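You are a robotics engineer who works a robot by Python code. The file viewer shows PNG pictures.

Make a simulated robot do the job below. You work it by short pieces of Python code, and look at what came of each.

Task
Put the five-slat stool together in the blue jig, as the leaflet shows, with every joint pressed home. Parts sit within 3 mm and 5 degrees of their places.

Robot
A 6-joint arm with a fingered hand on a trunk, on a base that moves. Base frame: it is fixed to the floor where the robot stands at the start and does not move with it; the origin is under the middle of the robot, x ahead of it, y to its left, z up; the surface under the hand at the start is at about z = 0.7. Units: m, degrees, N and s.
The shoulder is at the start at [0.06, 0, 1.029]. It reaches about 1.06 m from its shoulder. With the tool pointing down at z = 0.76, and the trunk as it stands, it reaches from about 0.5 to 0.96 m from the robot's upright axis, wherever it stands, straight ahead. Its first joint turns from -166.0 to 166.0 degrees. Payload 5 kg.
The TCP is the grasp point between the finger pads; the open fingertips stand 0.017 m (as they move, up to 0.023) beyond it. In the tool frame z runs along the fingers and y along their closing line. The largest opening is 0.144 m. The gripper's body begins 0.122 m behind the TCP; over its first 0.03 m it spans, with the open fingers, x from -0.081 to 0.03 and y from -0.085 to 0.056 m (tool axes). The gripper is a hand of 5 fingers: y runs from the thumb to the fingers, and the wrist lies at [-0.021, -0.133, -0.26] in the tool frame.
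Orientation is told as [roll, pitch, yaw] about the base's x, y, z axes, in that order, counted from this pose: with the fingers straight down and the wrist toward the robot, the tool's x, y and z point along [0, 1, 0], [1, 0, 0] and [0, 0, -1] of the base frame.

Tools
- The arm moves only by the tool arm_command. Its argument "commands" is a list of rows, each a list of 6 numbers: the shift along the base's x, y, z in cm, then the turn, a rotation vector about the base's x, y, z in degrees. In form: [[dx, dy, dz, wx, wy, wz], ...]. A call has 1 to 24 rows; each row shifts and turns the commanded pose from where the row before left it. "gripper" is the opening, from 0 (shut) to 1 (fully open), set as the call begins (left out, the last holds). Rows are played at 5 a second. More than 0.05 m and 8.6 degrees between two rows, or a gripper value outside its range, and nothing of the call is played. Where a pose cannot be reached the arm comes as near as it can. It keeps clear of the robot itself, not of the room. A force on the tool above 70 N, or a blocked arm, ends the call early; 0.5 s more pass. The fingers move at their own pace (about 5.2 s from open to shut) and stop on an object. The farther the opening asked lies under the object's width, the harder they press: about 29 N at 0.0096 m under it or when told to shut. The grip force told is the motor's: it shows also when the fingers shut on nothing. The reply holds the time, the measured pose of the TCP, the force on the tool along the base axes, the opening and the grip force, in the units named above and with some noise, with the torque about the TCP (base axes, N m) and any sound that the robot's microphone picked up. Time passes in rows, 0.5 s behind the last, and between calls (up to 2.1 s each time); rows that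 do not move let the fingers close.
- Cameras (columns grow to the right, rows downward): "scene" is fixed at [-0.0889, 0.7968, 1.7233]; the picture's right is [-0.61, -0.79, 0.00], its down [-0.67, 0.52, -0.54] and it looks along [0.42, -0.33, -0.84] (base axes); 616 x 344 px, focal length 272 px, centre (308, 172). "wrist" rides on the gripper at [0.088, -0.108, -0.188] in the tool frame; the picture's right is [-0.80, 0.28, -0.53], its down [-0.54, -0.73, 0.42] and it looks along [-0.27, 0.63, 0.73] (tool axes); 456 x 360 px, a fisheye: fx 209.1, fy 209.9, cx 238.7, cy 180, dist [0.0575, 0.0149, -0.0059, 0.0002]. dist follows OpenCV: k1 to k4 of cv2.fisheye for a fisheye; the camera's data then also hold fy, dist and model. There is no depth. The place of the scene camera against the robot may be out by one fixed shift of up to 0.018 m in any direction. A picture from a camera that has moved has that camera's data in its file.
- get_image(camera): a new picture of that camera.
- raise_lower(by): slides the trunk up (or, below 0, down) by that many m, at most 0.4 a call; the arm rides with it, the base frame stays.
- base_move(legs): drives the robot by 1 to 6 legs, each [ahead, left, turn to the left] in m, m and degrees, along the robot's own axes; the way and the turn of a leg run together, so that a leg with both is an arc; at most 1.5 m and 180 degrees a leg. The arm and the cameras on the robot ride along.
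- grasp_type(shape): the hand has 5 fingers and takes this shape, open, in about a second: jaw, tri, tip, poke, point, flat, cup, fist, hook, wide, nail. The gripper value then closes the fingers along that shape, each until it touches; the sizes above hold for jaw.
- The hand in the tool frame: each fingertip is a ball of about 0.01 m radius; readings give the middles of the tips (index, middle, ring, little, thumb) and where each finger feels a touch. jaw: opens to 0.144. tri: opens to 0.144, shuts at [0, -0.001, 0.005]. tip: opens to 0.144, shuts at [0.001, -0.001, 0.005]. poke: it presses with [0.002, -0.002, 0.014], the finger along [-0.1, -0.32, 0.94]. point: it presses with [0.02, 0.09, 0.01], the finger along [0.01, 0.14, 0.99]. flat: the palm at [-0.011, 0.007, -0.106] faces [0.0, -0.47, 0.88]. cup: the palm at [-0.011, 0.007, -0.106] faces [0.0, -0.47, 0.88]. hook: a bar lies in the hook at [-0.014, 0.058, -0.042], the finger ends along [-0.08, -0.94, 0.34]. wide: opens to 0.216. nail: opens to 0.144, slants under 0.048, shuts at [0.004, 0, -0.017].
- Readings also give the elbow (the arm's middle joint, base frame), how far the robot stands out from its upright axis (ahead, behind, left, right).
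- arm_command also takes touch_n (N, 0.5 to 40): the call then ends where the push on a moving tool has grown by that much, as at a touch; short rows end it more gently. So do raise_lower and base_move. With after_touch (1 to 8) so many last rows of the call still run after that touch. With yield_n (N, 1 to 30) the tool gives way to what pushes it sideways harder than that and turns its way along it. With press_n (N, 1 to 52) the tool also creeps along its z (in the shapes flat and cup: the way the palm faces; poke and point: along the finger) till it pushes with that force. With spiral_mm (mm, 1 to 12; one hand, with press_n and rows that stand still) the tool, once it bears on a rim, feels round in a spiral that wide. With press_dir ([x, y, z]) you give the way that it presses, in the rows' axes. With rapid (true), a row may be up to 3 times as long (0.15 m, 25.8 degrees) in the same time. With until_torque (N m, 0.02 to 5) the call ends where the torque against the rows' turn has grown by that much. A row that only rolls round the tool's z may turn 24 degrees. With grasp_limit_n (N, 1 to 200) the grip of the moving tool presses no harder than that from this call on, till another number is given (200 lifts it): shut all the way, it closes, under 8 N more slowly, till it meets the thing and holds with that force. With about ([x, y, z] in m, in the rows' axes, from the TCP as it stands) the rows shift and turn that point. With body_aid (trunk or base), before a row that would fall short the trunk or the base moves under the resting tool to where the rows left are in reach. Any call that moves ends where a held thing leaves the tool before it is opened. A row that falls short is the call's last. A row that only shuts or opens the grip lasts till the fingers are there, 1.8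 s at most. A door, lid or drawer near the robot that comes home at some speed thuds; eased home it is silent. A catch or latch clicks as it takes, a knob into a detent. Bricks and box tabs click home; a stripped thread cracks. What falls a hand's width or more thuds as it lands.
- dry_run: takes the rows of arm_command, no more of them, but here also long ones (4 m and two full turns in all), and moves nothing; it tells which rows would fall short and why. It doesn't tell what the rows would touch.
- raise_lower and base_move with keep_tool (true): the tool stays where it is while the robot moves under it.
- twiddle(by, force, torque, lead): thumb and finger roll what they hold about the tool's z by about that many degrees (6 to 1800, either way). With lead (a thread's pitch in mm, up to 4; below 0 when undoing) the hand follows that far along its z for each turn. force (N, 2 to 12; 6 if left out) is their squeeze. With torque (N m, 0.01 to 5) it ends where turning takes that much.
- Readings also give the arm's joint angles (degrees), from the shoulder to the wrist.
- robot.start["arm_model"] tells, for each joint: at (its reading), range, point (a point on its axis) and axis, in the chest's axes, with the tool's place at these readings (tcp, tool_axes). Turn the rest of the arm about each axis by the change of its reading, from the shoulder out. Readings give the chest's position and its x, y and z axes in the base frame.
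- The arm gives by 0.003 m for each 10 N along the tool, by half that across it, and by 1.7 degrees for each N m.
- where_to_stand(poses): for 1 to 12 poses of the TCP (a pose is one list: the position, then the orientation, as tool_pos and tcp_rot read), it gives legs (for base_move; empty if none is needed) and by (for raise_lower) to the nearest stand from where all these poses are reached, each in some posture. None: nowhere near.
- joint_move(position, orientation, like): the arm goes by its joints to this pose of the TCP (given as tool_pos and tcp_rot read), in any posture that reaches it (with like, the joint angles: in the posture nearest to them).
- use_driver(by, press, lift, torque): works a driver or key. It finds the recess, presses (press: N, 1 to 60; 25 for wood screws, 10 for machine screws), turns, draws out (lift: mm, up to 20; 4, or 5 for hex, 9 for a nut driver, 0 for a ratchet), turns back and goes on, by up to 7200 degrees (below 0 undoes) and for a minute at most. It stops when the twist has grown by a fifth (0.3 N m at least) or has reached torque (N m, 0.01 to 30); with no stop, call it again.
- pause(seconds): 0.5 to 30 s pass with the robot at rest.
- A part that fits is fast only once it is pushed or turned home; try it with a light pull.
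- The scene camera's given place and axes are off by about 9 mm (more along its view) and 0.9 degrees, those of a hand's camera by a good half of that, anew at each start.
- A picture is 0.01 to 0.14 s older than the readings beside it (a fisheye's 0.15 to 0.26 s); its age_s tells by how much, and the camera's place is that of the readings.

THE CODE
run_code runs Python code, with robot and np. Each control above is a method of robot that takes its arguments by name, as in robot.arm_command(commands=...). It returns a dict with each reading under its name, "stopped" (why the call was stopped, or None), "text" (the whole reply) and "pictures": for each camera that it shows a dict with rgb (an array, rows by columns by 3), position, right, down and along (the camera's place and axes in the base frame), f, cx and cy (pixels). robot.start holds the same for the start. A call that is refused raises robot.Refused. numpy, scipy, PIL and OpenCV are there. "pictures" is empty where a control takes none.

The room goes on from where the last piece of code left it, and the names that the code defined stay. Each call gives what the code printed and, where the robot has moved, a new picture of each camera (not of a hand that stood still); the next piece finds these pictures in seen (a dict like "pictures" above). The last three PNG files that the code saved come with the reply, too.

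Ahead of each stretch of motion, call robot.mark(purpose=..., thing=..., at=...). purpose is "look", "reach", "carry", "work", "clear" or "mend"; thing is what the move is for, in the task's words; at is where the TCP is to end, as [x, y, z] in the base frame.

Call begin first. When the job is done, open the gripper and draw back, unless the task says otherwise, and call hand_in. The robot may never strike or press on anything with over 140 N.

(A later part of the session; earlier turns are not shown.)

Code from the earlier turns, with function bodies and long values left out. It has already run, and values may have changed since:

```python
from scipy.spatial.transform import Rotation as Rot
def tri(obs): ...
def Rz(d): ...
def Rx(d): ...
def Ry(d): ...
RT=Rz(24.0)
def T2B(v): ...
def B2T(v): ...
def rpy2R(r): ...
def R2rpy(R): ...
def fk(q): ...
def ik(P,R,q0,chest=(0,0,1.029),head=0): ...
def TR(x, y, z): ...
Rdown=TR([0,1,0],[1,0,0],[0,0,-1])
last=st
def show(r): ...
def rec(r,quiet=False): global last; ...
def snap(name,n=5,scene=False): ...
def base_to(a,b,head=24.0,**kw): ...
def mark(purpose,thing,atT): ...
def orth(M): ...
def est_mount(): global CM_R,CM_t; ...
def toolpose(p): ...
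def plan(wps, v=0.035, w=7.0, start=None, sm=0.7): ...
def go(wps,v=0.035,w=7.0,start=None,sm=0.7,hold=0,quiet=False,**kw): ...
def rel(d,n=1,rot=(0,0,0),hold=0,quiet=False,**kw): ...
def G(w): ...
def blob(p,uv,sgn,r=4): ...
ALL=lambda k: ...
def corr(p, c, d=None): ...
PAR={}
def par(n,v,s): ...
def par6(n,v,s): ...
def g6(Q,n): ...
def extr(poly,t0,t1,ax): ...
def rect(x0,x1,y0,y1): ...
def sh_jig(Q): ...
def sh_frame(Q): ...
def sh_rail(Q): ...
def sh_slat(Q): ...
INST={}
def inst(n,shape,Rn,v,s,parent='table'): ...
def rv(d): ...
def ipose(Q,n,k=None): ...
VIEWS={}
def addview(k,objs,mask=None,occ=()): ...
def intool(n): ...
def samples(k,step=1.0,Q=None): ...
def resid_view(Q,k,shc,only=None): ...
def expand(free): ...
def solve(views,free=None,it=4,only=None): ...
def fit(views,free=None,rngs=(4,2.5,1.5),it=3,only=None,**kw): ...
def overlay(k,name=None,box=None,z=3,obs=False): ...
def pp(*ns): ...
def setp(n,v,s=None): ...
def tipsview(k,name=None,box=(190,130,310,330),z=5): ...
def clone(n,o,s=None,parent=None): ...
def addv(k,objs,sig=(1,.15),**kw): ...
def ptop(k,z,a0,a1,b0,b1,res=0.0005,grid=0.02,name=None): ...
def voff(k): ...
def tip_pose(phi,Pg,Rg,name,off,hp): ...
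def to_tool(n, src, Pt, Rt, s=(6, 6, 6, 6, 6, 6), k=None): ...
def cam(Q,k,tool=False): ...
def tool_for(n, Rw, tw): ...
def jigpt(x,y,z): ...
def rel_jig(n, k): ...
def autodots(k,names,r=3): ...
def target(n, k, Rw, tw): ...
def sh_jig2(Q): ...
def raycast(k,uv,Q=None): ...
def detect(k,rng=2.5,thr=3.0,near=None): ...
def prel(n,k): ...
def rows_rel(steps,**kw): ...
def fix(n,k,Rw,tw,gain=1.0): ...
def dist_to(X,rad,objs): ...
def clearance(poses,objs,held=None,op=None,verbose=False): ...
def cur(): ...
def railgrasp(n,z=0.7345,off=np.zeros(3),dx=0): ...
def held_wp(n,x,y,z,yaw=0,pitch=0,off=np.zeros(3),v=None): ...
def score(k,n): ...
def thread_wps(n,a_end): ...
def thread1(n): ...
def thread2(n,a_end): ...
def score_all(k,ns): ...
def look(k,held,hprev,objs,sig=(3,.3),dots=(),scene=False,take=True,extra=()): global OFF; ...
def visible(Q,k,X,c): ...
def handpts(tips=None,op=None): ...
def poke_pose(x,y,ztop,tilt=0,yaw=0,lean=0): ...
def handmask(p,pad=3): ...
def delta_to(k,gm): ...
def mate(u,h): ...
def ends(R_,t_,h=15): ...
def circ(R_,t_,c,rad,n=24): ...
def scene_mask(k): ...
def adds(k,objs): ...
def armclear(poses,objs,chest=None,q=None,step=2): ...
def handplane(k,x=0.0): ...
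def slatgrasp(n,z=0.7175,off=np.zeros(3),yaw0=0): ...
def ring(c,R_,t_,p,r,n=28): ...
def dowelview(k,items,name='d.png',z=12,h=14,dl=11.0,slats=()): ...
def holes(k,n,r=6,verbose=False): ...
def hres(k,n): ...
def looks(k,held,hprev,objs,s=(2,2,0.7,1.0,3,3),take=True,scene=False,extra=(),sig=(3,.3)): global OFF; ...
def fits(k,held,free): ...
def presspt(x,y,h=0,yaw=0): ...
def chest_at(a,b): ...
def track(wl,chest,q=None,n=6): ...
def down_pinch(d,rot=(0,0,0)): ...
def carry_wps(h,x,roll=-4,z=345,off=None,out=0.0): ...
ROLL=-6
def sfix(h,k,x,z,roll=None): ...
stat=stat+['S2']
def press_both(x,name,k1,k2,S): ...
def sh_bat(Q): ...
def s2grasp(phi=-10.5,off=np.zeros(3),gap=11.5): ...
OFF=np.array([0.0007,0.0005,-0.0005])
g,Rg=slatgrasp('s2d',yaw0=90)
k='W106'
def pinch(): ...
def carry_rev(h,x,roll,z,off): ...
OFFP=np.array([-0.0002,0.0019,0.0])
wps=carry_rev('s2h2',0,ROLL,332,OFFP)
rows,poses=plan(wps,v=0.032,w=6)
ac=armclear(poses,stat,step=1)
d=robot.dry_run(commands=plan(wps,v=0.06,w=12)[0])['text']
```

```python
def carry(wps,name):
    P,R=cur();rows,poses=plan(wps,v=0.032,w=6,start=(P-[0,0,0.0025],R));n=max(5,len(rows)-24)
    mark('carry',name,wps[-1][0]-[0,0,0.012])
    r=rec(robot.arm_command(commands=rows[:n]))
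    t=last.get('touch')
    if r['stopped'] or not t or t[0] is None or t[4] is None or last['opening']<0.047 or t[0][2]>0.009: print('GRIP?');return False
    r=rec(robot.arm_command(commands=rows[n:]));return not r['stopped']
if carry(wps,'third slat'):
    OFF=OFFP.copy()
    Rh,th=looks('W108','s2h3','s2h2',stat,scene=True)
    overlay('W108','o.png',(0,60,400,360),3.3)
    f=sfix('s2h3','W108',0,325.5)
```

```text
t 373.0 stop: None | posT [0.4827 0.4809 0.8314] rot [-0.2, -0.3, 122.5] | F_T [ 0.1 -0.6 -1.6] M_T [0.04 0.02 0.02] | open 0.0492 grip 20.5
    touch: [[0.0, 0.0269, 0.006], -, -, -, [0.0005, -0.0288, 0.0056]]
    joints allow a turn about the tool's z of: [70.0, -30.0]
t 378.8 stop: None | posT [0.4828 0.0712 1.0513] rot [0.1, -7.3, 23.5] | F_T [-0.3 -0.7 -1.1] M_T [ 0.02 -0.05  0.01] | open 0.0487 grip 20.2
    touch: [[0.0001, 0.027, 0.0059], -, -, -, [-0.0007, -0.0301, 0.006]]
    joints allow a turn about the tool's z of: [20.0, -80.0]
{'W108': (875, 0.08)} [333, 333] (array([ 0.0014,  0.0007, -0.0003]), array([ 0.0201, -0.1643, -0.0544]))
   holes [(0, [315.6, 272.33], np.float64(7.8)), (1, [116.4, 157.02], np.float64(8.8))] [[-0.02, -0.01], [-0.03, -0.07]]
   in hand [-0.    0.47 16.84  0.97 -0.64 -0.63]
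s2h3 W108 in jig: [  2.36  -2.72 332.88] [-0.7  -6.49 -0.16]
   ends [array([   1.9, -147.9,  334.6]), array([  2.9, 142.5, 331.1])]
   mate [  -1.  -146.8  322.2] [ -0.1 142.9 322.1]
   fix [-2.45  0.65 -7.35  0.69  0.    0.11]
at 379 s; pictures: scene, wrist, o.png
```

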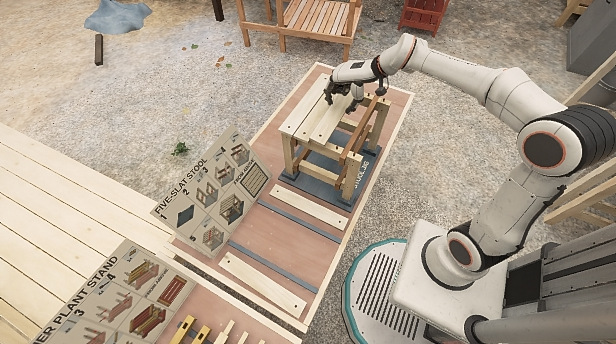

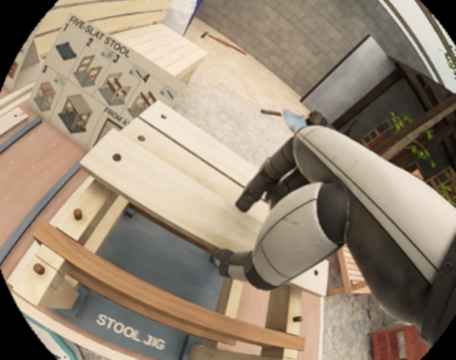

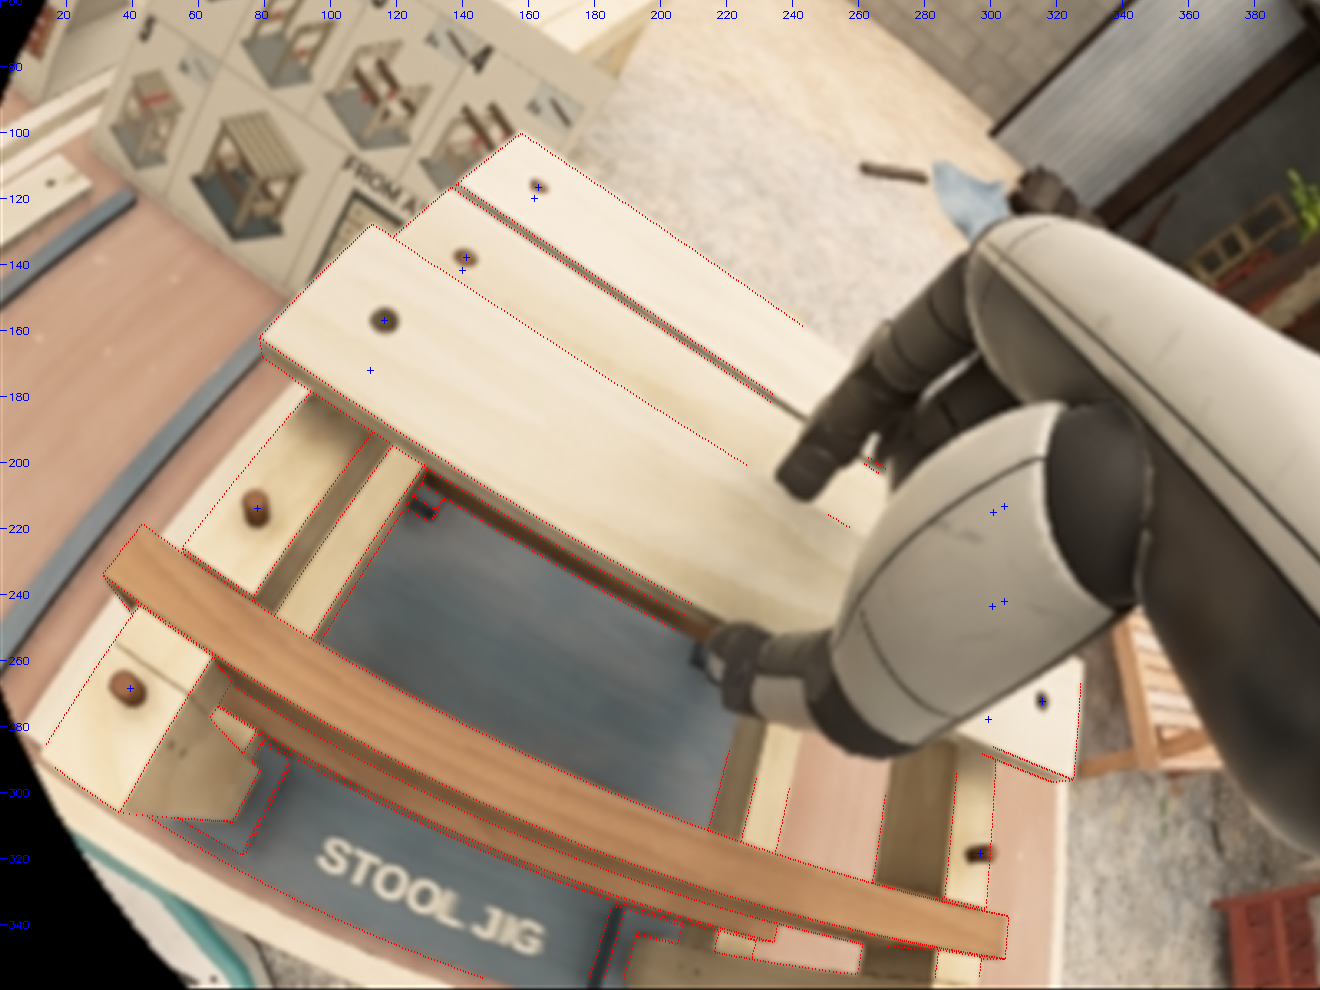

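```python
f=sfix('s2h3','W108',0,326)*[0.9,0.7,1,0.8,1,0.8]
r=rows_rel([f/2,f/2])
Rh,th=looks('W109','s2h4','s2h3',stat)
f=sfix('s2h4','W109',0,324)
```

```text
mate [  -1.  -146.8  322.2] [ -0.1 142.9 322.1]
   fix [-2.45  0.65 -6.85  0.69  0.    0.11]
t 379.4 stop: None | posT [0.4814 0.0733 1.0437] rot [0.6, -7.0, 23.4] | F_T [ 0.2 -0.2 -1.3] M_T [-0.   -0.01  0.01] | open 0.0487 grip 20.2
    touch: [[0.0002, 0.0265, 0.0061], -, -, -, [0.0004, -0.029, 0.0061]]
    joints allow a turn about the tool's z of: [20.0, -80.0]
{'W109': (862, 0.08)} [336, 336] (array([0.0003, 0.0009, 0.0022]), array([-0.2298, -0.228 ,  0.0285]))
   holes [(0, [315.74, 272.27], np.float64(7.7)), (1, [116.37, 157.28], np.float64(8.8))] [[-0.03, 0.01], [-0.05, -0.07]]
   in hand [-0.08  0.53 16.95  0.89 -0.76 -0.66]
s2h4 W109 in jig: [  0.57  -1.34 327.86] [-0.58 -6.48 -0.18]
   ends [array([   0. , -146.5,  329.3]), array([  1.1, 143.9, 326.4])]
   mate [  -1.  -146.8  322.2] [ -0.1 142.9 322.1]
   fix [-0.67 -0.69 -3.84  0.57  0.    0.12]
at 379 s; pictures: scene, wrist
```

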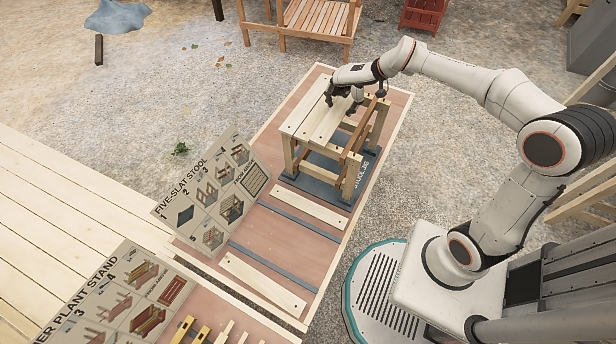

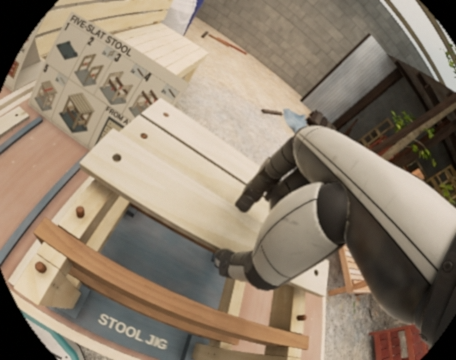

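```python
r=rows_rel([(-0.6,-1.0,-2,0.35,0,0.05)]+[(0,0,-1.5)]*7,touch_n=4)
Rh,th=looks('W110','s2h5','s2h4',stat)
f=sfix('s2h5','W110',0,320.5)
```

```text
t 381.0 stop: stopped in row 6: the force on the tool changed by as much as was asked; the commanded pose now lies on the row's line, as far along as the tool got | posT [0.481  0.0712 1.0383] rot [0.9, -7.2, 23.4] | F_T [-1.3  0.6  0.5] M_T [ 0.01 -0.05  0.  ] | open 0.0488 grip 19.9
    touch: [[-0.0004, 0.0274, 0.0059], -, -, -, [0.0002, -0.0291, 0.0063]]
    joints allow a turn about the tool's z of: [20.0, -80.0]
    stopped in row 6: the force on the tool changed by as much as was asked; the commanded pose now lies on the row's line, as far along as the tool got
{'W110': (820, 0.09)} [333, 333] (array([-0.0006,  0.0013, -0.0011]), array([ 0.0227, -0.1143, -0.0705]))
   holes [(0, [315.69, 272.39], np.float64(7.8)), (1, [116.31, 157.32], np.float64(8.8))] [[-0.03, 0.09], [-0.04, -0.04]]
   in hand [ 0.01  0.54 17.    0.56 -0.78 -0.65]
s2h5 W110 in jig: [ -0.41  -2.72 319.9 ] [ 0.06 -6.85 -0.17]
   ends [array([  -0.8, -147.9,  319.7]), array([  0. , 142.5, 320.1])]
   mate [  -1.  -146.8  322.2] [ -0.1 142.9 322.1]
   fix [ 0.42  0.89  0.64 -0.07  0.    0.07]
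at 381 s; pictures: scene, wrist
```

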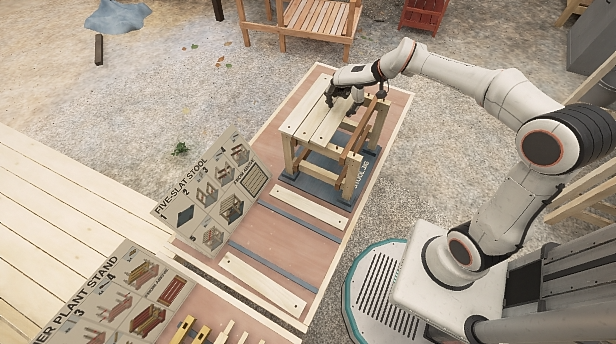

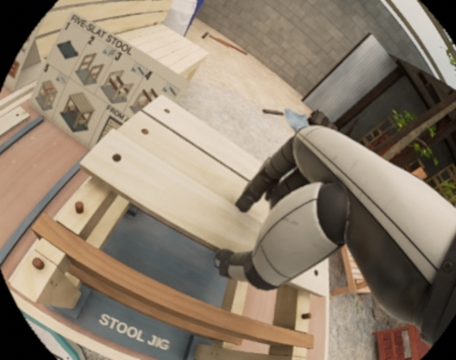

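```python
def release(S,x,name,k):
    global stat
    inst(S,sh_slat,np.eye(3),[x-0.4,-2.0,311.5,0,0,-0.1],[1,1,6,2,3,.25],'jig')
    P,R=cur();mark('clear',name,P+[0,0,0.02])
    r=rel([0,0,0],1,gripper=G(0.064))
    look(k,None,None,stat+[S],extra=[S]);overlay(k,'o1.png',(0,60,400,360),3)
    ok=PAR[S+'.2']<313.5 and abs(PAR[S+'.3'])<0.8 and abs(PAR[S+'.4'])<2 and len(VIEWS[k]['obs'].get(S,{'w':[]})['w'])>100
    print(hres(k,S) if holes(k,S,r=3) else None,ok)
    if ok: stat=stat+[S]
    return ok
if release('S3',0,'third slat','W111'):
    press_both(0,'third slat','W112','W113','S3')
    overlay('W113','o.png',(0,0,456,360),3)
```

```text
t 382.5 stop: None | posT [0.4811 0.0712 1.0382] rot [0.9, -7.1, 23.4] | F_T [0.4 0.5 0.2] M_T [-0.   -0.01  0.02] | open 0.0637 grip 0.1
    mean force: [-0.08, -0.15, -0.09]
    joints allow a turn about the tool's z of: [20.0, -80.0]
{'W111': (971, 0.07)} [[439, 438]] (array([-0.0005,  0.0013, -0.0009]), array([ 0.0238, -0.0631, -0.0507]))

 S3 [ -0.18  -2.87 311.88   0.12   0.08  -0.14] [0.31 0.45 0.36 0.24 0.38 0.14] 
[[-0.16, 0.14]] True
t 386.4 stop: None | posT [ 0.4852 -0.0738  1.0473] rot [0.0, 0.0, 24.0] | F_T [ 0.2 -0.5 -0.8] M_T [ 0.02  0.02 -0.01] | open 0.0002 grip 3.1
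    joints allow a turn about the tool's z of: [140.0, -50.0]
t 388.6 stop: None | posT [ 0.4844 -0.0732  1.0419] rot [-0.1, -0.4, 23.9] | F_T [-6.6  1.5 30.4] M_T [0.16 0.29 0.01] | open 0.0002 grip 28.9
    mean force: [-3.13, -1.13, 19.79]
    joints allow a turn about the tool's z of: [150.0, -60.0]
{'W112': (1017, 0.05)} [[454, 454]] (array([ 0.0009,  0.0012, -0.0014]), array([ 0.0506, -0.2327, -0.1342]))

 S3 [ -0.31  -2.71 312.04  -0.12   0.38  -0.27] [0.4  0.82 0.74 0.26 0.46 0.12] 
t 391.6 stop: None | posT [0.4856 0.219  1.0467] rot [0.0, 0.0, 23.9] | F_T [-0.3  0.1  0.3] M_T [-0.01 -0.04  0.02] | open 0.0009 grip 25.2
    joints allow a turn about the tool's z of: [150.0, -100.0]
t 393.2 stop: None | posT [0.4887 0.2194 1.0406] rot [0.2, -0.6, 23.9] | F_T [ 0.   0.1 30.3] M_T [0.21 0.01 0.  ] | open 0.0024 grip 29.5
    mean force: [1.36, -0.23, 19.23]
    joints allow a turn about the tool's z of: [160.0, -100.0]
{'W113': (484, 0.11)} [[341, 341]] (array([ 0.001 ,  0.002 , -0.0003]), array([ 0.1777, -0.0556, -0.0111]))

 S3 [ -0.62  -2.02 312.9    0.14   1.15  -0.09] [0.54 0.57 0.91 0.23 0.76 0.16]
at 393 s; pictures: scene, wrist, o1.png, o.png
```

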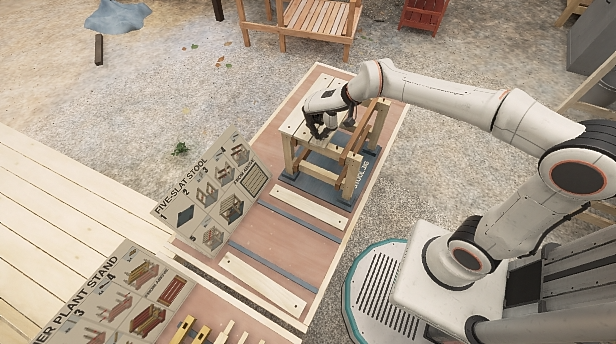

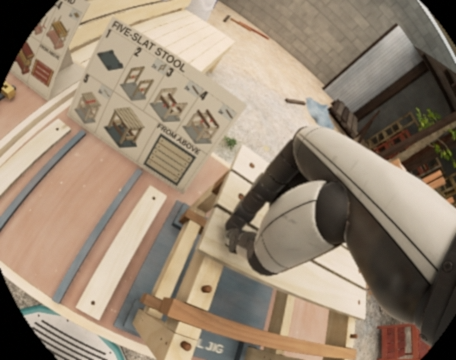

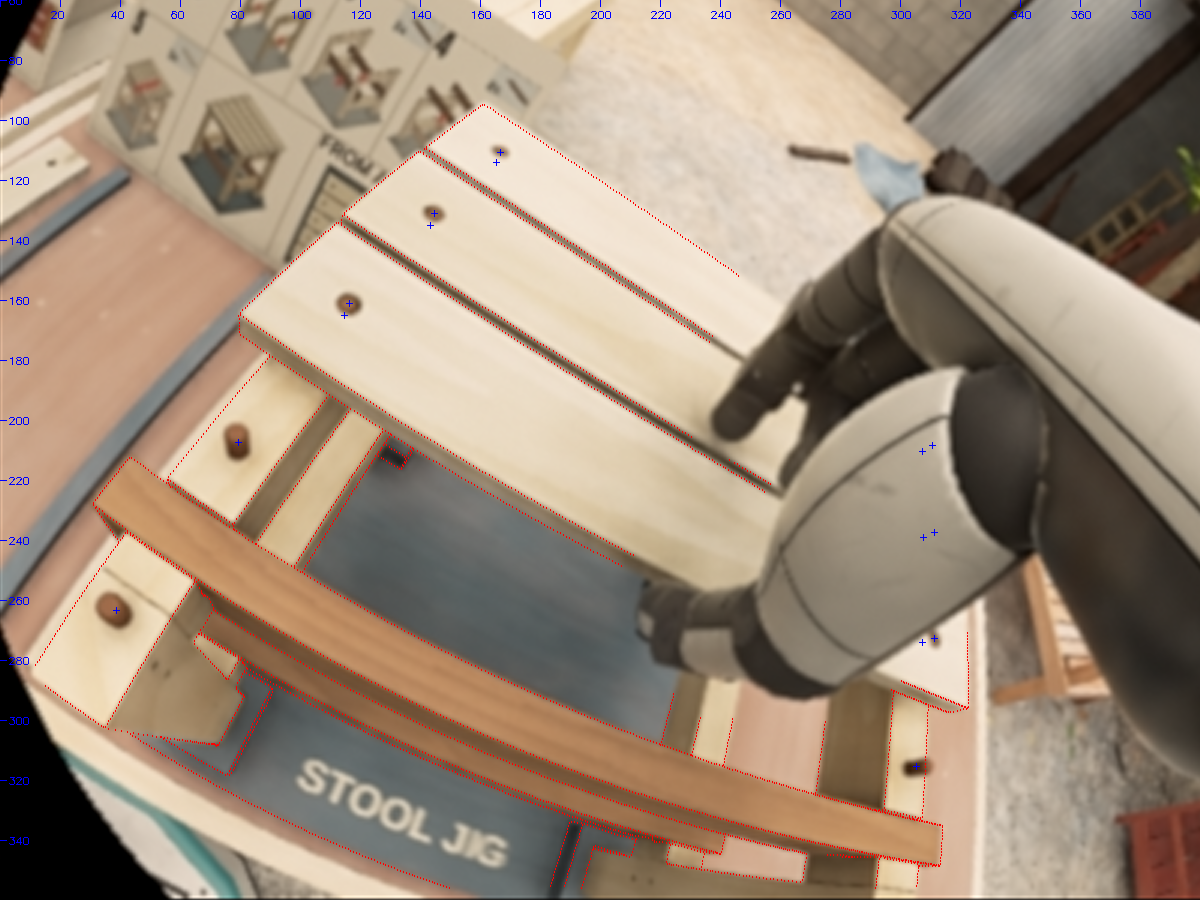

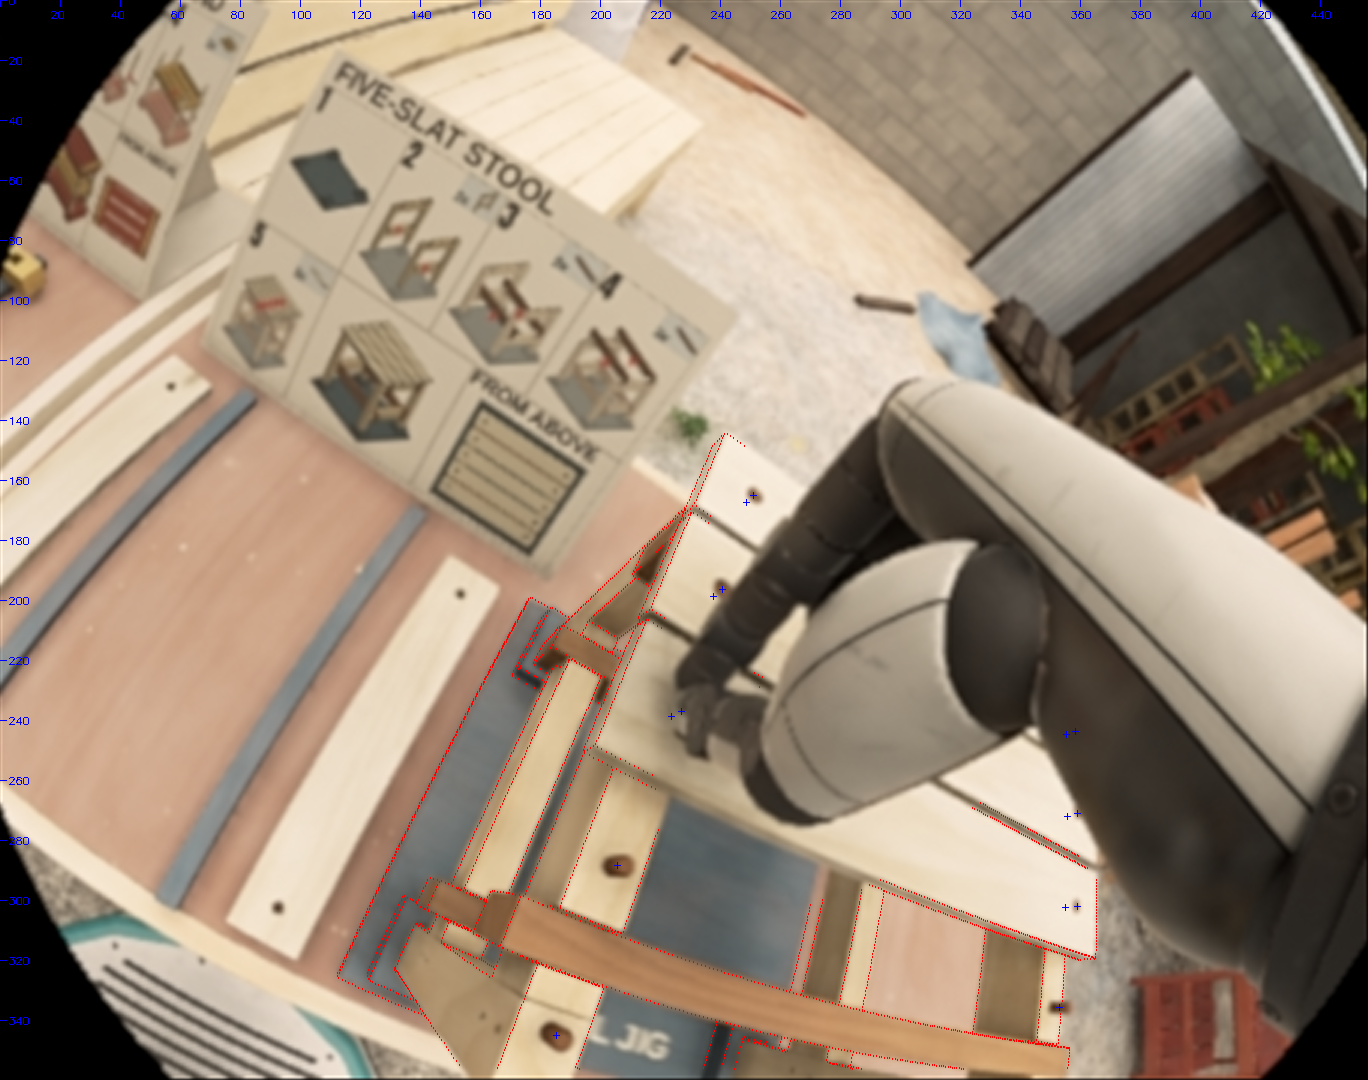

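```python
OFFK=np.array([0.0045,0.0009,0.0005])
g,Rg=slatgrasp('s1',off=OFFK,yaw0=-90)
P,R=cur()
wps=[(P+[0,0,0.012],R,0.02),(P+[0,0.05,0.035],Rz(-10)@R),(np.array([0.48,0.385,1.03]),Rz(-60)@Rdown),(g+[0,0.045,0.15],Rg),(g+[0,0.004,0.06],Rg,0.025),(g+[0,0,0.033],Rg,0.02)]
st=(P-[0,0,0.0175],R);rows,poses=plan(wps,start=st)
tips=[[0.0005,0.0399,0.0059],[-0.0115,-0.0045,-0.0678],[-0.0354,-0.0095,-0.0789],[-0.0511,-0.012,-0.0877],[-0.0008,-0.0418,0.0042]]
def tipclear(poses,objs):
    S=np.r_[handpts(tips),[[0,0.066,-0.035,0.013],[0,0.058,-0.07,0.013],[0,0.05,-0.1,0.016]]]
    return [dist_to(S[:,:3]@(RT.T@R_).T+P_,S[:,3],objs)[:2] for P_,R_ in poses]
tc=tipclear(poses[3:]+[(g,Rg)],stat);print(tc);ac=armclear(poses,stat,step=1);print(min(o[0] for o in ac),ac[-1],len(rows))
d=robot.dry_run(commands=plan(wps,v=0.06,w=12,start=st)[0])['text'];print(d)
if 'every row' in d and min(t[0] for t in tc[:-1])>8:
    mark('reach','fourth slat',g)
    r=go(wps,start=st,gripper=G(0.060))
    OFF=OFFK.copy()
    look('W114',None,None,stat+['s1'],scene=True);holes('W114','s1');print(fit(['W114'],['s1','vW114'],rngs=(2,1.5)));pp('s1')
    overlay('W114','o.png',(0,0,456,360),3)
    print(delta_to('W114',slatgrasp('s1')[0]),last['fingertips'],last['joint angles'])
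```

```text
[(14.7, 'S3'), (29.5, 'S2'), (36.8, 'S2'), (40.4, 'S2'), (45.8, 'S2'), (53.6, 'S2'), (59.1, 'S3'), (62.2, 'S3'), (67.2, 'S3'), (65.3, 'S3'), (59.2, 'S3'), (59.9, 'S3'), (61.1, 'S3'), (62.6, 'S3'), (62.1, 'T1'), (45.4, 'FL'), (29.9, 'FL'), (20.4, 'FL'), (13.9, 'FL'), (12.1, 'FL'), (13.0, 'FL'), (6.0, 'jig')]
(151.8, 'S3') ((151.8, 'S3'), 0, [-13, 32, 0, 109, -62, 67, 116]) 23
every row is in reach
fingertips at the last pose, as now bent (base frame): [[0.304, 0.486, 0.747], [0.289, 0.483, 0.834], [0.266, 0.476, 0.843], [0.249, 0.471, 0.851], [0.294, 0.495, 0.749]]
t 398.9 stop: None | posT [0.4724 0.3217 0.75  ] rot [-0.1, 0.9, -66.2] | F_T [ 0.6 -0.5 -0.6] M_T [ 0.02 -0.01  0.  ] | open 0.0595 grip 0.0
    joints allow a turn about the tool's z of: [130.0, -70.0]
{'W114': (977, 0.16)} [[441, 446]] (array([0.0054, 0.0038, 0.0001]), array([ 0.2547,  0.2115, -0.1137]))
{'W114': (985, 0.16)}

 s1 [478.38 323.29   0.     0.     0.    -0.53] [0.16 0.17 0.   0.   0.   0.09] 
[  0.1046  -2.2725 -32.6111] [[-0.0001, 0.0397, 0.006], [-0.0128, -0.0054, -0.0668], [-0.0353, -0.01, -0.0793], [-0.0517, -0.0123, -0.0885], [-0.0002, -0.0413, 0.0052]] [-11.9, 31.4, 0.0, 110.1, -61.7, 66.2, 115.2]
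at 399 s; pictures: scene, wrist, o.png
```

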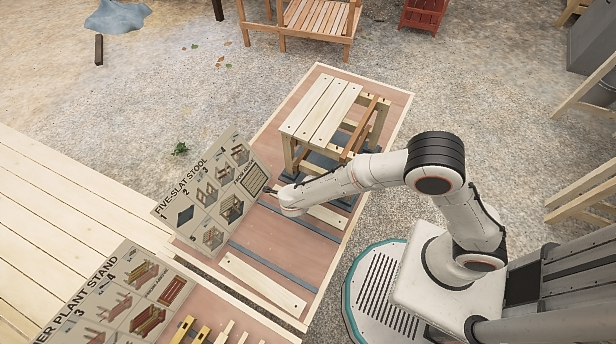

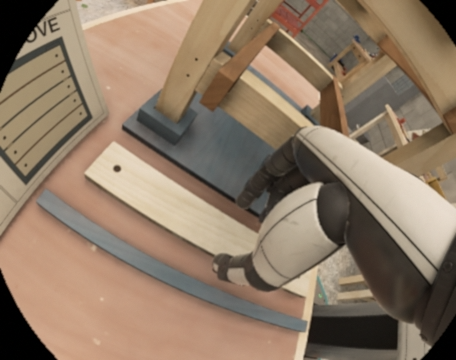

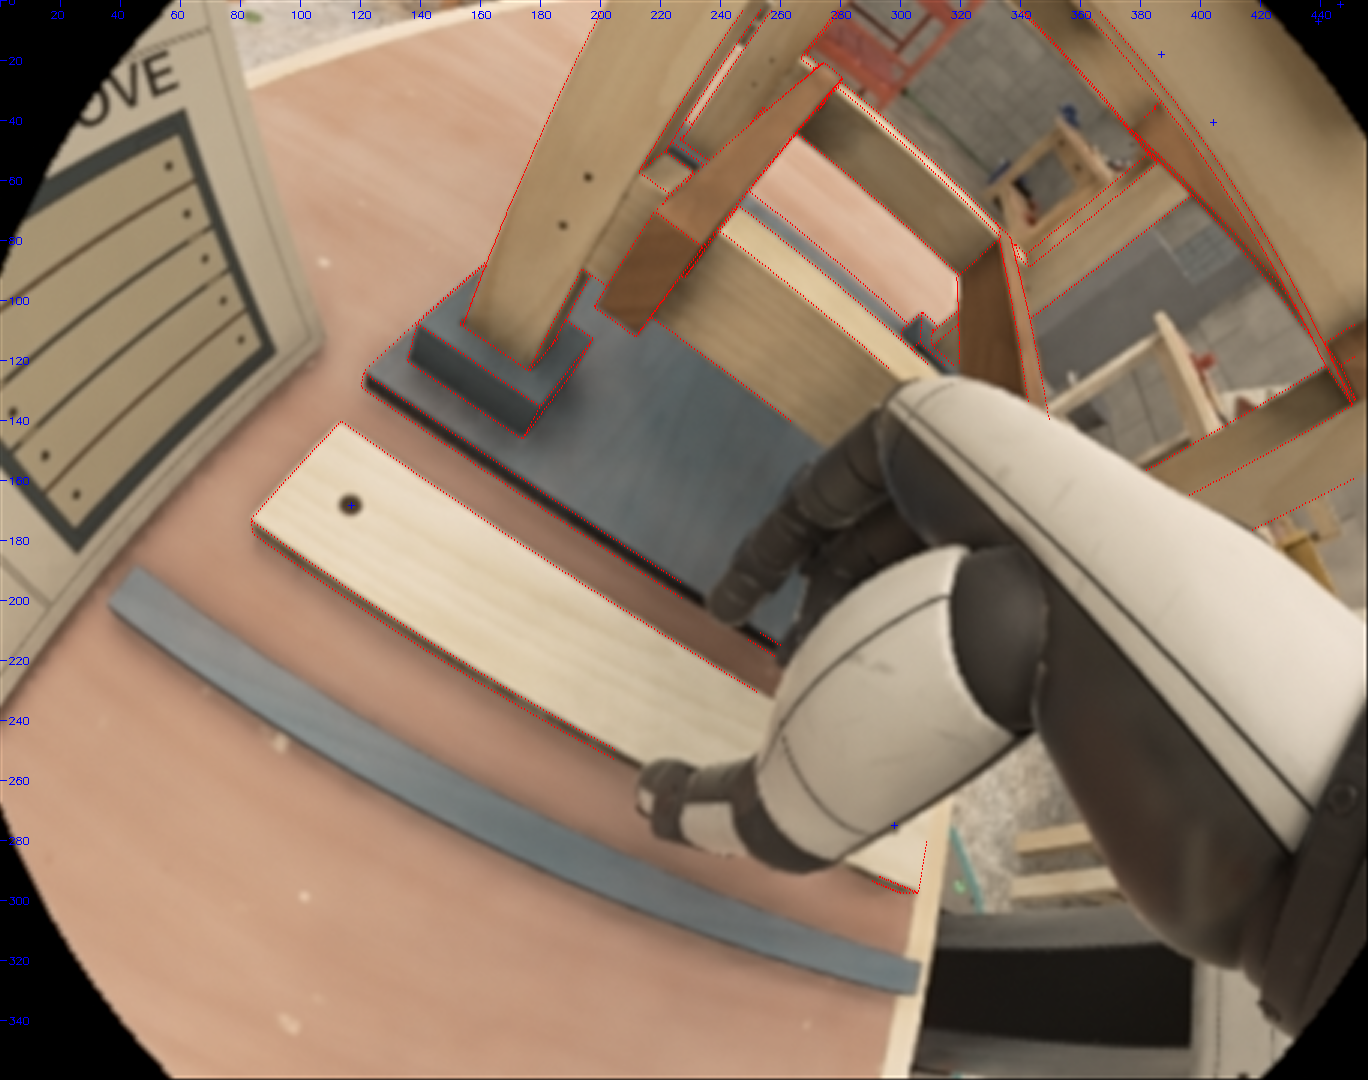

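```python
def descend(k,n,yaw0,gain=(0.8,0.6)):
    g,Rg=slatgrasp(n,yaw0=yaw0);d=delta_to(k,g);rot=np.degrees(Rot.from_matrix(RT.T@Rg@VIEWS[k]['tool'][1].T).as_rotvec())-voff(k)[1];print(d,rot)
    h=-d[2];d=d*gain[0];rot=rot*gain[1]/2
    r=rows_rel([(d[0]*0.6,d[1]*0.6,-(h-9)*0.55,*rot),(d[0]*0.4,d[1]*0.4,-(h-9)*0.45,*rot),(0,0,-5),(0,0,-3),(0,0,-2),(0,0,-2),(0,0,-2)],touch_n=3)
    return r
r=descend('W114','s1',-90)
look('W115',None,None,stat+['s1']);holes('W115','s1');print(fit(['W115'],['s1','vW115'],rngs=(2,1.5)));pp('s1')
g,Rg=slatgrasp('s1',yaw0=-90);print(delta_to('W115',g),np.degrees(Rot.from_matrix(RT.T@Rg@VIEWS['W115']['tool'][1].T).as_rotvec())-voff('W115')[1])
```

```text
[  0.1046  -2.2725 -32.6111] [-1.2094 -0.1771 -0.1464]
t 401.2 stop: stopped in row 6: the force on the tool changed by as much as was asked; the commanded pose now lies on the row's line, as far along as the tool got | posT [0.4735 0.3185 0.7172] rot [0.0, 0.2, -66.4] | F_T [-0.2 -0.4  0.5] M_T [-0.02  0.03 -0.02] | open 0.0597 grip 0.1
    touch: [[0.0038, 0.0424, 0.0183], -, -, -, -]
    joints allow a turn about the tool's z of: [130.0, -70.0]
    stopped in row 6: the force on the tool changed by as much as was asked; the commanded pose now lies on the row's line, as far along as the tool got
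{'W115': (1087, 0.16)} [[487, 488]] (array([0.0038, 0.0018, 0.    ]), array([0.1823, 0.0443, 0.    ]))
{'W115': (1086, 0.16)}

 s1 [478.25 323.16   0.     0.     0.    -0.34] [0.14 0.12 0.   0.   0.   0.05] 
[-0.9075  1.0386 -0.1777] [-0.4075 -0.0198 -0.0097]
at 401 s; pictures: scene, wrist
```

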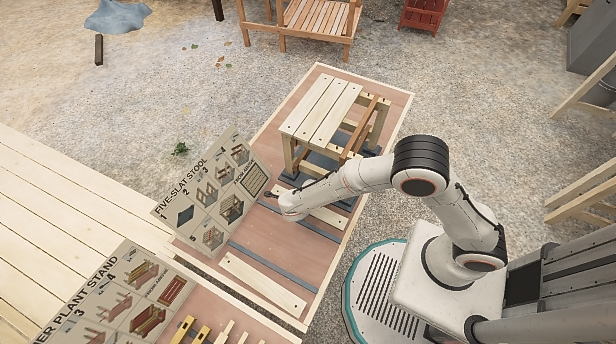

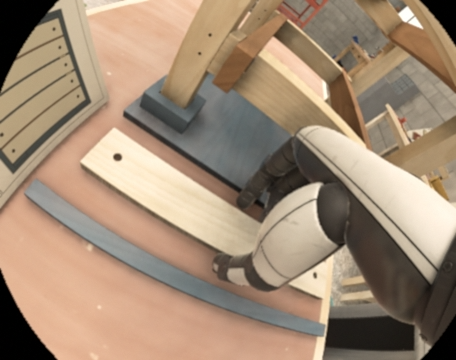

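```python
r=rows_rel([(0,0,-2,-0.3,0,0)]+[(0,0,0)]*4,gripper=0,grasp_limit_n=20);print(last['fingertips'])
looks('W116','s1h0','s3h0',stat,s=(3,3,1,1.5,3,3))
OFFP=np.array([0.0005,0.0013,0.0])
wps=carry_wps('s1h0',-61,roll=ROLL,z=332,off=OFFP,out=0.055)
wps[0]=(wps[0][0]+[0,0.003,0],)+wps[0][1:]
rows,poses=plan(wps,v=0.032,w=6)
print([t[0] for t in tipclear([(p+OFF,R_) for p,R_ in poses],stat)])
c=clearance(poses,stat+['b1'],held='s1h0',verbose=True);ac=armclear(poses,stat,step=1);print(min(o[0] for o in ac),ac[-1],len(rows))
d=robot.dry_run(commands=plan(wps,v=0.06,w=12)[0])['text'];print(d)
```

```text
t 402.7 stop: None | posT [0.4722 0.3202 0.7167] rot [0.3, -0.1, -66.6] | F_T [-0.5 -0.4  3.5] M_T [ 0.09  0.03 -0.01] | open 0.0503 grip 19.8
    mean force: [-0.54, 0.5, 2.45]
    touch: [[0.0006, 0.0294, 0.006], -, -, -, [0.0006, -0.0289, 0.0067]]
    joints allow a turn about the tool's z of: [120.0, -70.0]
[[0.001, 0.0343, 0.005], [-0.013, -0.0051, -0.078], [-0.0351, -0.0094, -0.089], [-0.0521, -0.0096, -0.0969], [0.0008, -0.0359, 0.0038]]
{'W116': (1136, 0.15)} [398, 397] (array([ 0.0051,  0.0033, -0.0014]), array([0.3146, 0.1494, 0.0306]))
   holes [(0, [315.26, 272.81], np.float64(7.8)), (1, [118.4, 154.53], np.float64(8.7))] [[-0.0, 0.0], [-0.09, -0.11]]
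   in hand [-0.18  1.78 16.69  0.93 -0.26  0.08]
s1h0 W116 in jig: [ -5.03 245.13  -0.08] [  0.7    0.95 -90.72]
   ends [array([-150.2,  247. ,    0.3]), array([140.2, 243.3,  -0.5])]
[6.3, 7.0, 12.0, 22.0, 29.1, 41.5, 57.4, 77.2, 74.3, 74.3, 72.8, 73.6, 78.2, 81.4, 85.3, 82.1, 80.0, 71.8, 62.2, 59.0, 57.7, 56.4, 55.2, 53.8, 52.1, 47.6, 38.2, 25.4, 15.4, 11.7]
hand clearance (9.3, 'jig', 0) at row 0.0 pt [0.001 0.034 0.005 0.01 ]
held clearance (10.9, 'S3', 97) at row 29.0
[9.3, 10.2, 15.3, 26.4, 37.1, 48.9, 65.1, 73.7, 77.9, 79.5, 81.6, 82.0, 84.7, 85.6, 87.9, 84.6, 82.1, 73.5, 63.4, 59.8, 58.5, 57.2, 55.9, 54.5, 52.7, 48.3, 39.0, 26.2, 16.2, 12.6] [21.2, 21.8, 23.6, 34.6, 49.0, 71.5, 83.9, 95.5, 102.2, 106.4, 98.6, 93.6, 86.1, 64.6, 45.0, 50.4, 66.9, 62.7, 58.3, 57.0, 55.7, 54.4, 53.1, 51.9, 50.1, 45.4, 36.3, 23.7, 14.2, 10.9]
(146.5, 'T1') ((252.5, 'T1'), 0, [45, -4, 0, 112, 29, 54, -83]) 29
every row is in reach
fingertips at the last pose, as now bent (base frame): [[0.384, 0.252, 1.048], [0.345, 0.219, 1.125], [0.349, 0.196, 1.136], [0.355, 0.18, 1.144], [0.32, 0.222, 1.04]]
at 403 s; pictures: scene, wrist
```

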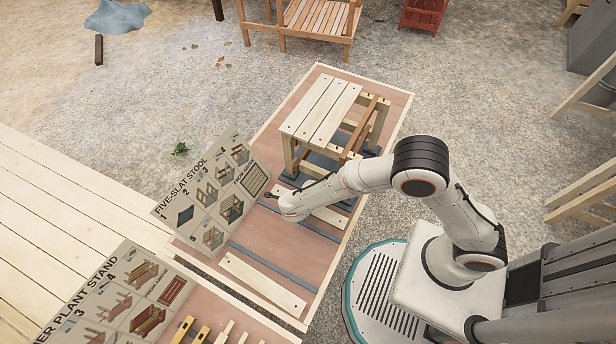

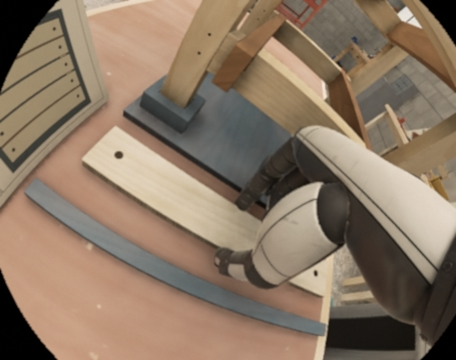

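```python
if carry(wps,'fourth slat'):
    OFF=OFFP.copy()
    Rh,th=looks('W117','s1h1','s1h0',stat,scene=True)
    overlay('W117','o.png',(0,60,400,360),3.3)
    f=sfix('s1h1','W117',-61,326)
```

```text
t 404.1 stop: None | posT [0.4713 0.348  0.7988] rot [0.3, -0.3, -66.4] | F_T [ 0.1  0.3 -1.3] M_T [-0.03  0.    0.01] | open 0.0494 grip 20.0
    touch: [[0.0, 0.0279, 0.0065], -, -, -, [-0.0003, -0.0276, 0.0068]]
    joints allow a turn about the tool's z of: [120.0, -80.0]
t 409.8 stop: None | posT [0.417  0.0707 1.0508] rot [0.1, -6.8, 23.9] | F_T [ 1.5  0.6 -0.7] M_T [-0.03  0.01 -0.03] | open 0.0493 grip 19.7
    touch: [[0.0, 0.0278, 0.0057], -, -, -, [-0.0012, -0.0272, 0.0066]]
    joints allow a turn about the tool's z of: [20.0, -80.0]
{'W117': (656, 0.05)} [294, 293] (array([ 0.001,  0.001, -0.002]), array([0.0293, 0.0196, 0.0369]))
   holes [(0, [316.76, 272.41], np.float64(7.8)), (1, [118.82, 156.83], np.float64(8.7))] [[-0.03, -0.01], [0.02, -0.09]]
   in hand [-1.4   1.9  17.11  0.71 -1.18 -0.15]
s1h1 W117 in jig: [-62.57  -3.52 332.17] [-1.   -6.18 -0.09]
   ends [array([ -62.9, -148.7,  334.7]), array([-62.2, 141.7, 329.7])]
   mate [ -62.  -146.6  322.2] [-61.1 143.  322.1]
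   fix [ 1.38  1.53 -6.14  0.99  0.    0.05]
at 410 s; pictures: scene, wrist, o.png
```

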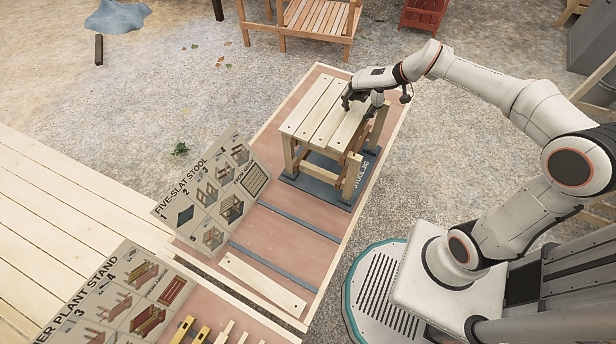

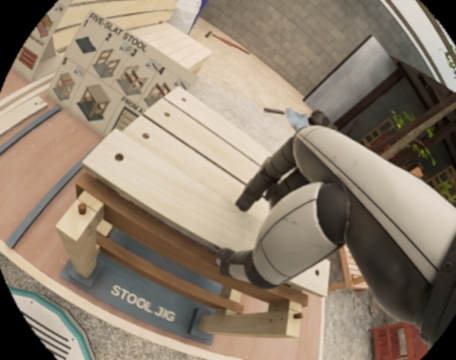

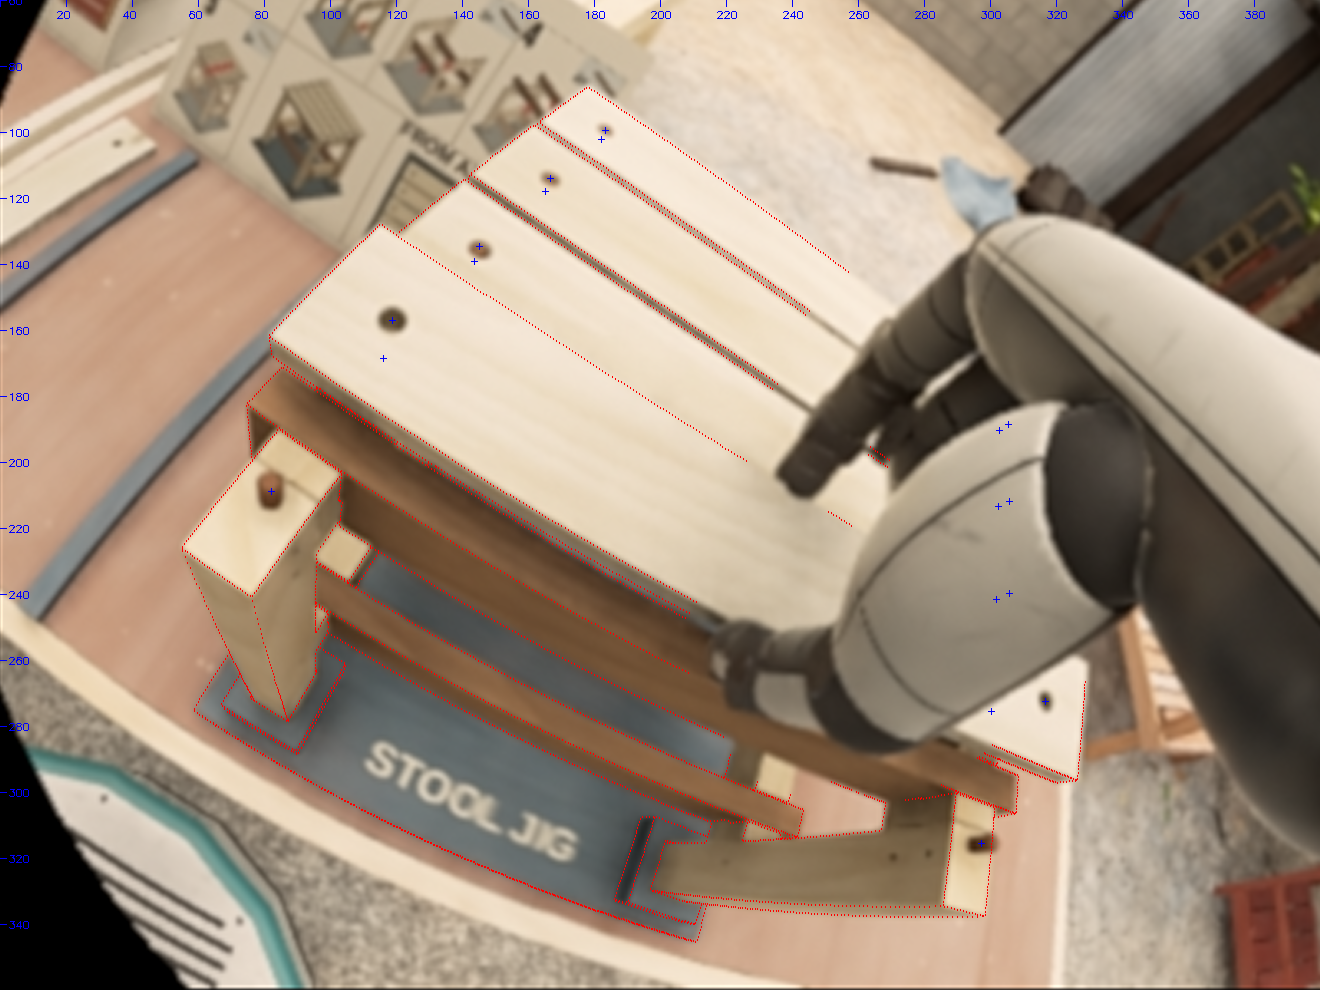

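```python
for i,v_ in enumerate([-0.25,-2.7,311.9,0,0.2,-0.2]): PAR['S3.%d'%i]=v_
Rh,th=looks('W117','s1h1','s1h0',stat,take=False)
f=sfix('s1h1','W117',-61,326.5)*[0.9,0.8,1,1.15,1,0.8]
r=rows_rel([f/2,f/2])
Rh,th=looks('W118','s1h2','s1h1',stat)
f=sfix('s1h2','W118',-61,324)
```

```text
{'W117': (657, 0.05)} [301, 301] (array([ 0.001 ,  0.0009, -0.0021]), array([0.0279, 0.0223, 0.0255]))
   holes [(0, [316.76, 272.41], np.float64(7.8)), (1, [118.82, 156.83], np.float64(8.7))] [[-0.03, -0.01], [0.02, -0.1]]
   in hand [-1.4   1.88 17.11  0.76 -1.18 -0.15]
s1h1 W117 in jig: [-62.57  -3.55 332.11] [-1.   -6.13 -0.1 ]
   ends [array([ -63. , -148.7,  334.6]), array([-62.2, 141.6, 329.6])]
   mate [ -62.  -146.6  322.2] [-61.1 143.  322.1]
   fix [ 1.36  1.56 -5.58  0.99  0.    0.06]
t 410.5 stop: None | posT [0.4193 0.0736 1.0442] rot [0.9, -7.1, 23.9] | F_T [-0.7 -0.3 -1.8] M_T [-0.01  0.01 -0.01] | open 0.0493 grip 20.0
    touch: [[0.0012, 0.0278, 0.0062], -, -, -, [-0.001, -0.0271, 0.0053]]
    joints allow a turn about the tool's z of: [20.0, -80.0]
{'W118': (666, 0.05)} [305, 305] (array([-0.    ,  0.002 ,  0.0015]), array([-0.3257,  0.0104,  0.038 ]))
   holes [(0, [317.02, 272.38], np.float64(7.9)), (1, [118.73, 157.1], np.float64(8.7))] [[0.01, -0.02], [0.02, -0.13]]
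   in hand [-1.35  1.86 17.25  0.84 -1.44 -0.11]
s1h2 W118 in jig: [-61.33  -1.42 327.99] [-0.93 -6.09 -0.15]
   ends [array([ -61.8, -146.6,  330.3]), array([-60.8, 143.8, 325.7])]
   mate [ -62.  -146.6  322.2] [-61.1 143.  322.1]
   fix [ 0.12 -0.56 -3.96  0.92  0.    0.11]
at 411 s; pictures: scene, wrist
```

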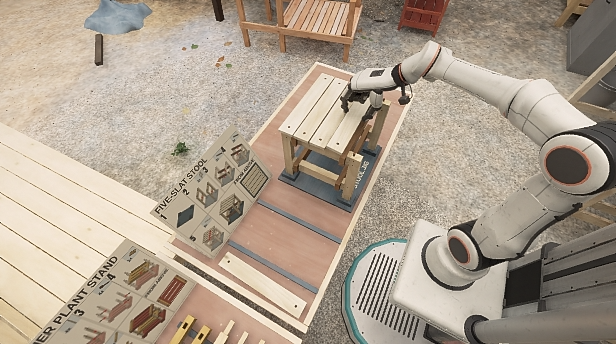

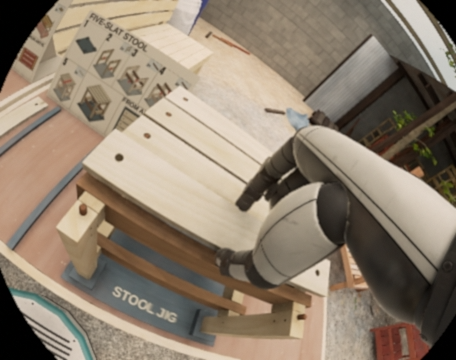

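```python
r=rows_rel([(0.3,-0.4,-1.5,0.75,0,0.05)]+[(0,0,-1.5)]*7,touch_n=4)
Rh,th=looks('W119','s1h3','s1h2',stat)
f=sfix('s1h3','W119',-61,320.5)
```

```text
t 412.3 stop: stopped in row 6: the force on the tool changed by as much as was asked; the commanded pose now lies on the row's line, as far along as the tool got | posT [0.4191 0.0751 1.0397] rot [1.8, -6.9, 24.4] | F_T [-2.3 -1.4 -1.4] M_T [-0.02  0.05  0.02] | open 0.0492 grip 19.5
    touch: [[0.0, 0.0278, 0.0064], -, -, -, [-0.0015, -0.028, 0.0059]]
    joints allow a turn about the tool's z of: [20.0, -80.0]
    stopped in row 6: the force on the tool changed by as much as was asked; the commanded pose now lies on the row's line, as far along as the tool got
{'W119': (762, 0.05)} [320, 320] (array([-0.0004,  0.0023, -0.0009]), array([ 0.104 , -0.04  , -0.0122]))
   holes [(0, [317.91, 272.77], np.float64(7.8)), (1, [118.9, 157.7], np.float64(8.8))] [[0.03, -0.0], [0.04, -0.05]]
   in hand [-1.46  1.64 17.16  0.84 -2.08  0.14]
s1h3 W119 in jig: [-60.68  -1.12 321.72] [-0.18 -6.17 -0.07]
   ends [array([ -60.9, -146.3,  322.2]), array([-60.5, 144.1, 321.3])]
   mate [ -62.  -146.6  322.2] [-61.1 143.  322.1]
   fix [-0.51 -0.64 -1.21  0.18  0.   -0.01]
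at 412 s; pictures: scene, wrist
```

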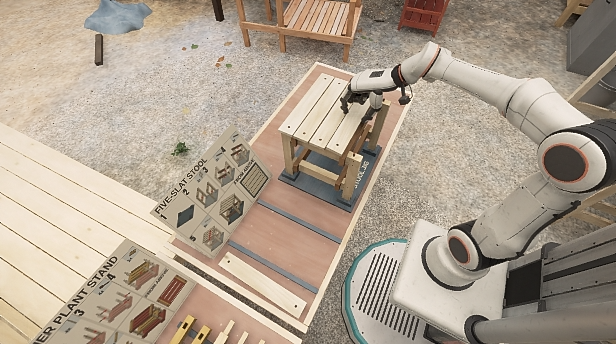

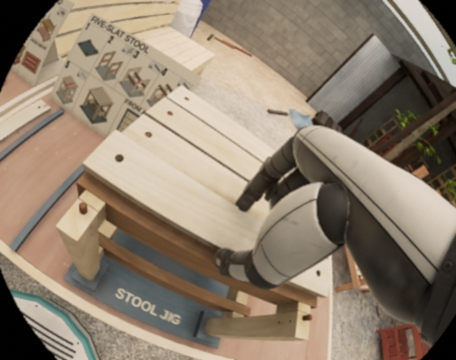

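```python
r=rows_rel([(-1.0,-0.7,-1.2),(0,0,-1.2),(0,0,-1.2)],touch_n=5)
Rh,th=looks('W120','s1h4','s1h3',stat)
f=sfix('s1h4','W120',-61,320.5)
```

```text
t 413.0 stop: None | posT [0.4182 0.0725 1.0368] rot [1.8, -7.0, 24.4] | F_T [-1.1 -0.3  1.4] M_T [-0.01 -0.06  0.03] | open 0.0492 grip 20.1
    touch: [[-0.0004, 0.0296, 0.0073], -, -, -, [-0.0015, -0.0285, 0.0061]]
    joints allow a turn about the tool's z of: [20.0, -80.0]
{'W120': (776, 0.05)} [323, 323] (array([ 0.0003,  0.0016, -0.0006]), array([ 0.0804,  0.1091, -0.0136]))
   holes [(0, [318.55, 272.71], np.float64(8.0)), (1, [118.88, 158.3], np.float64(8.7))] [[0.0, 0.0], [0.05, -0.04]]
   in hand [-1.51  1.68 17.19  0.67 -2.6   0.19]
s1h4 W120 in jig: [-61.01  -1.31 320.28] [-0.71 -6.37 -0.09]
   ends [array([ -61.3, -146.5,  322.1]), array([-60.7, 143.9, 318.5])]
   mate [ -62.  -146.6  322.2] [-61.1 143.  322.1]
   fix [-0.12 -0.6   0.25  0.7   0.    0.04]
at 413 s; pictures: scene, wrist
```

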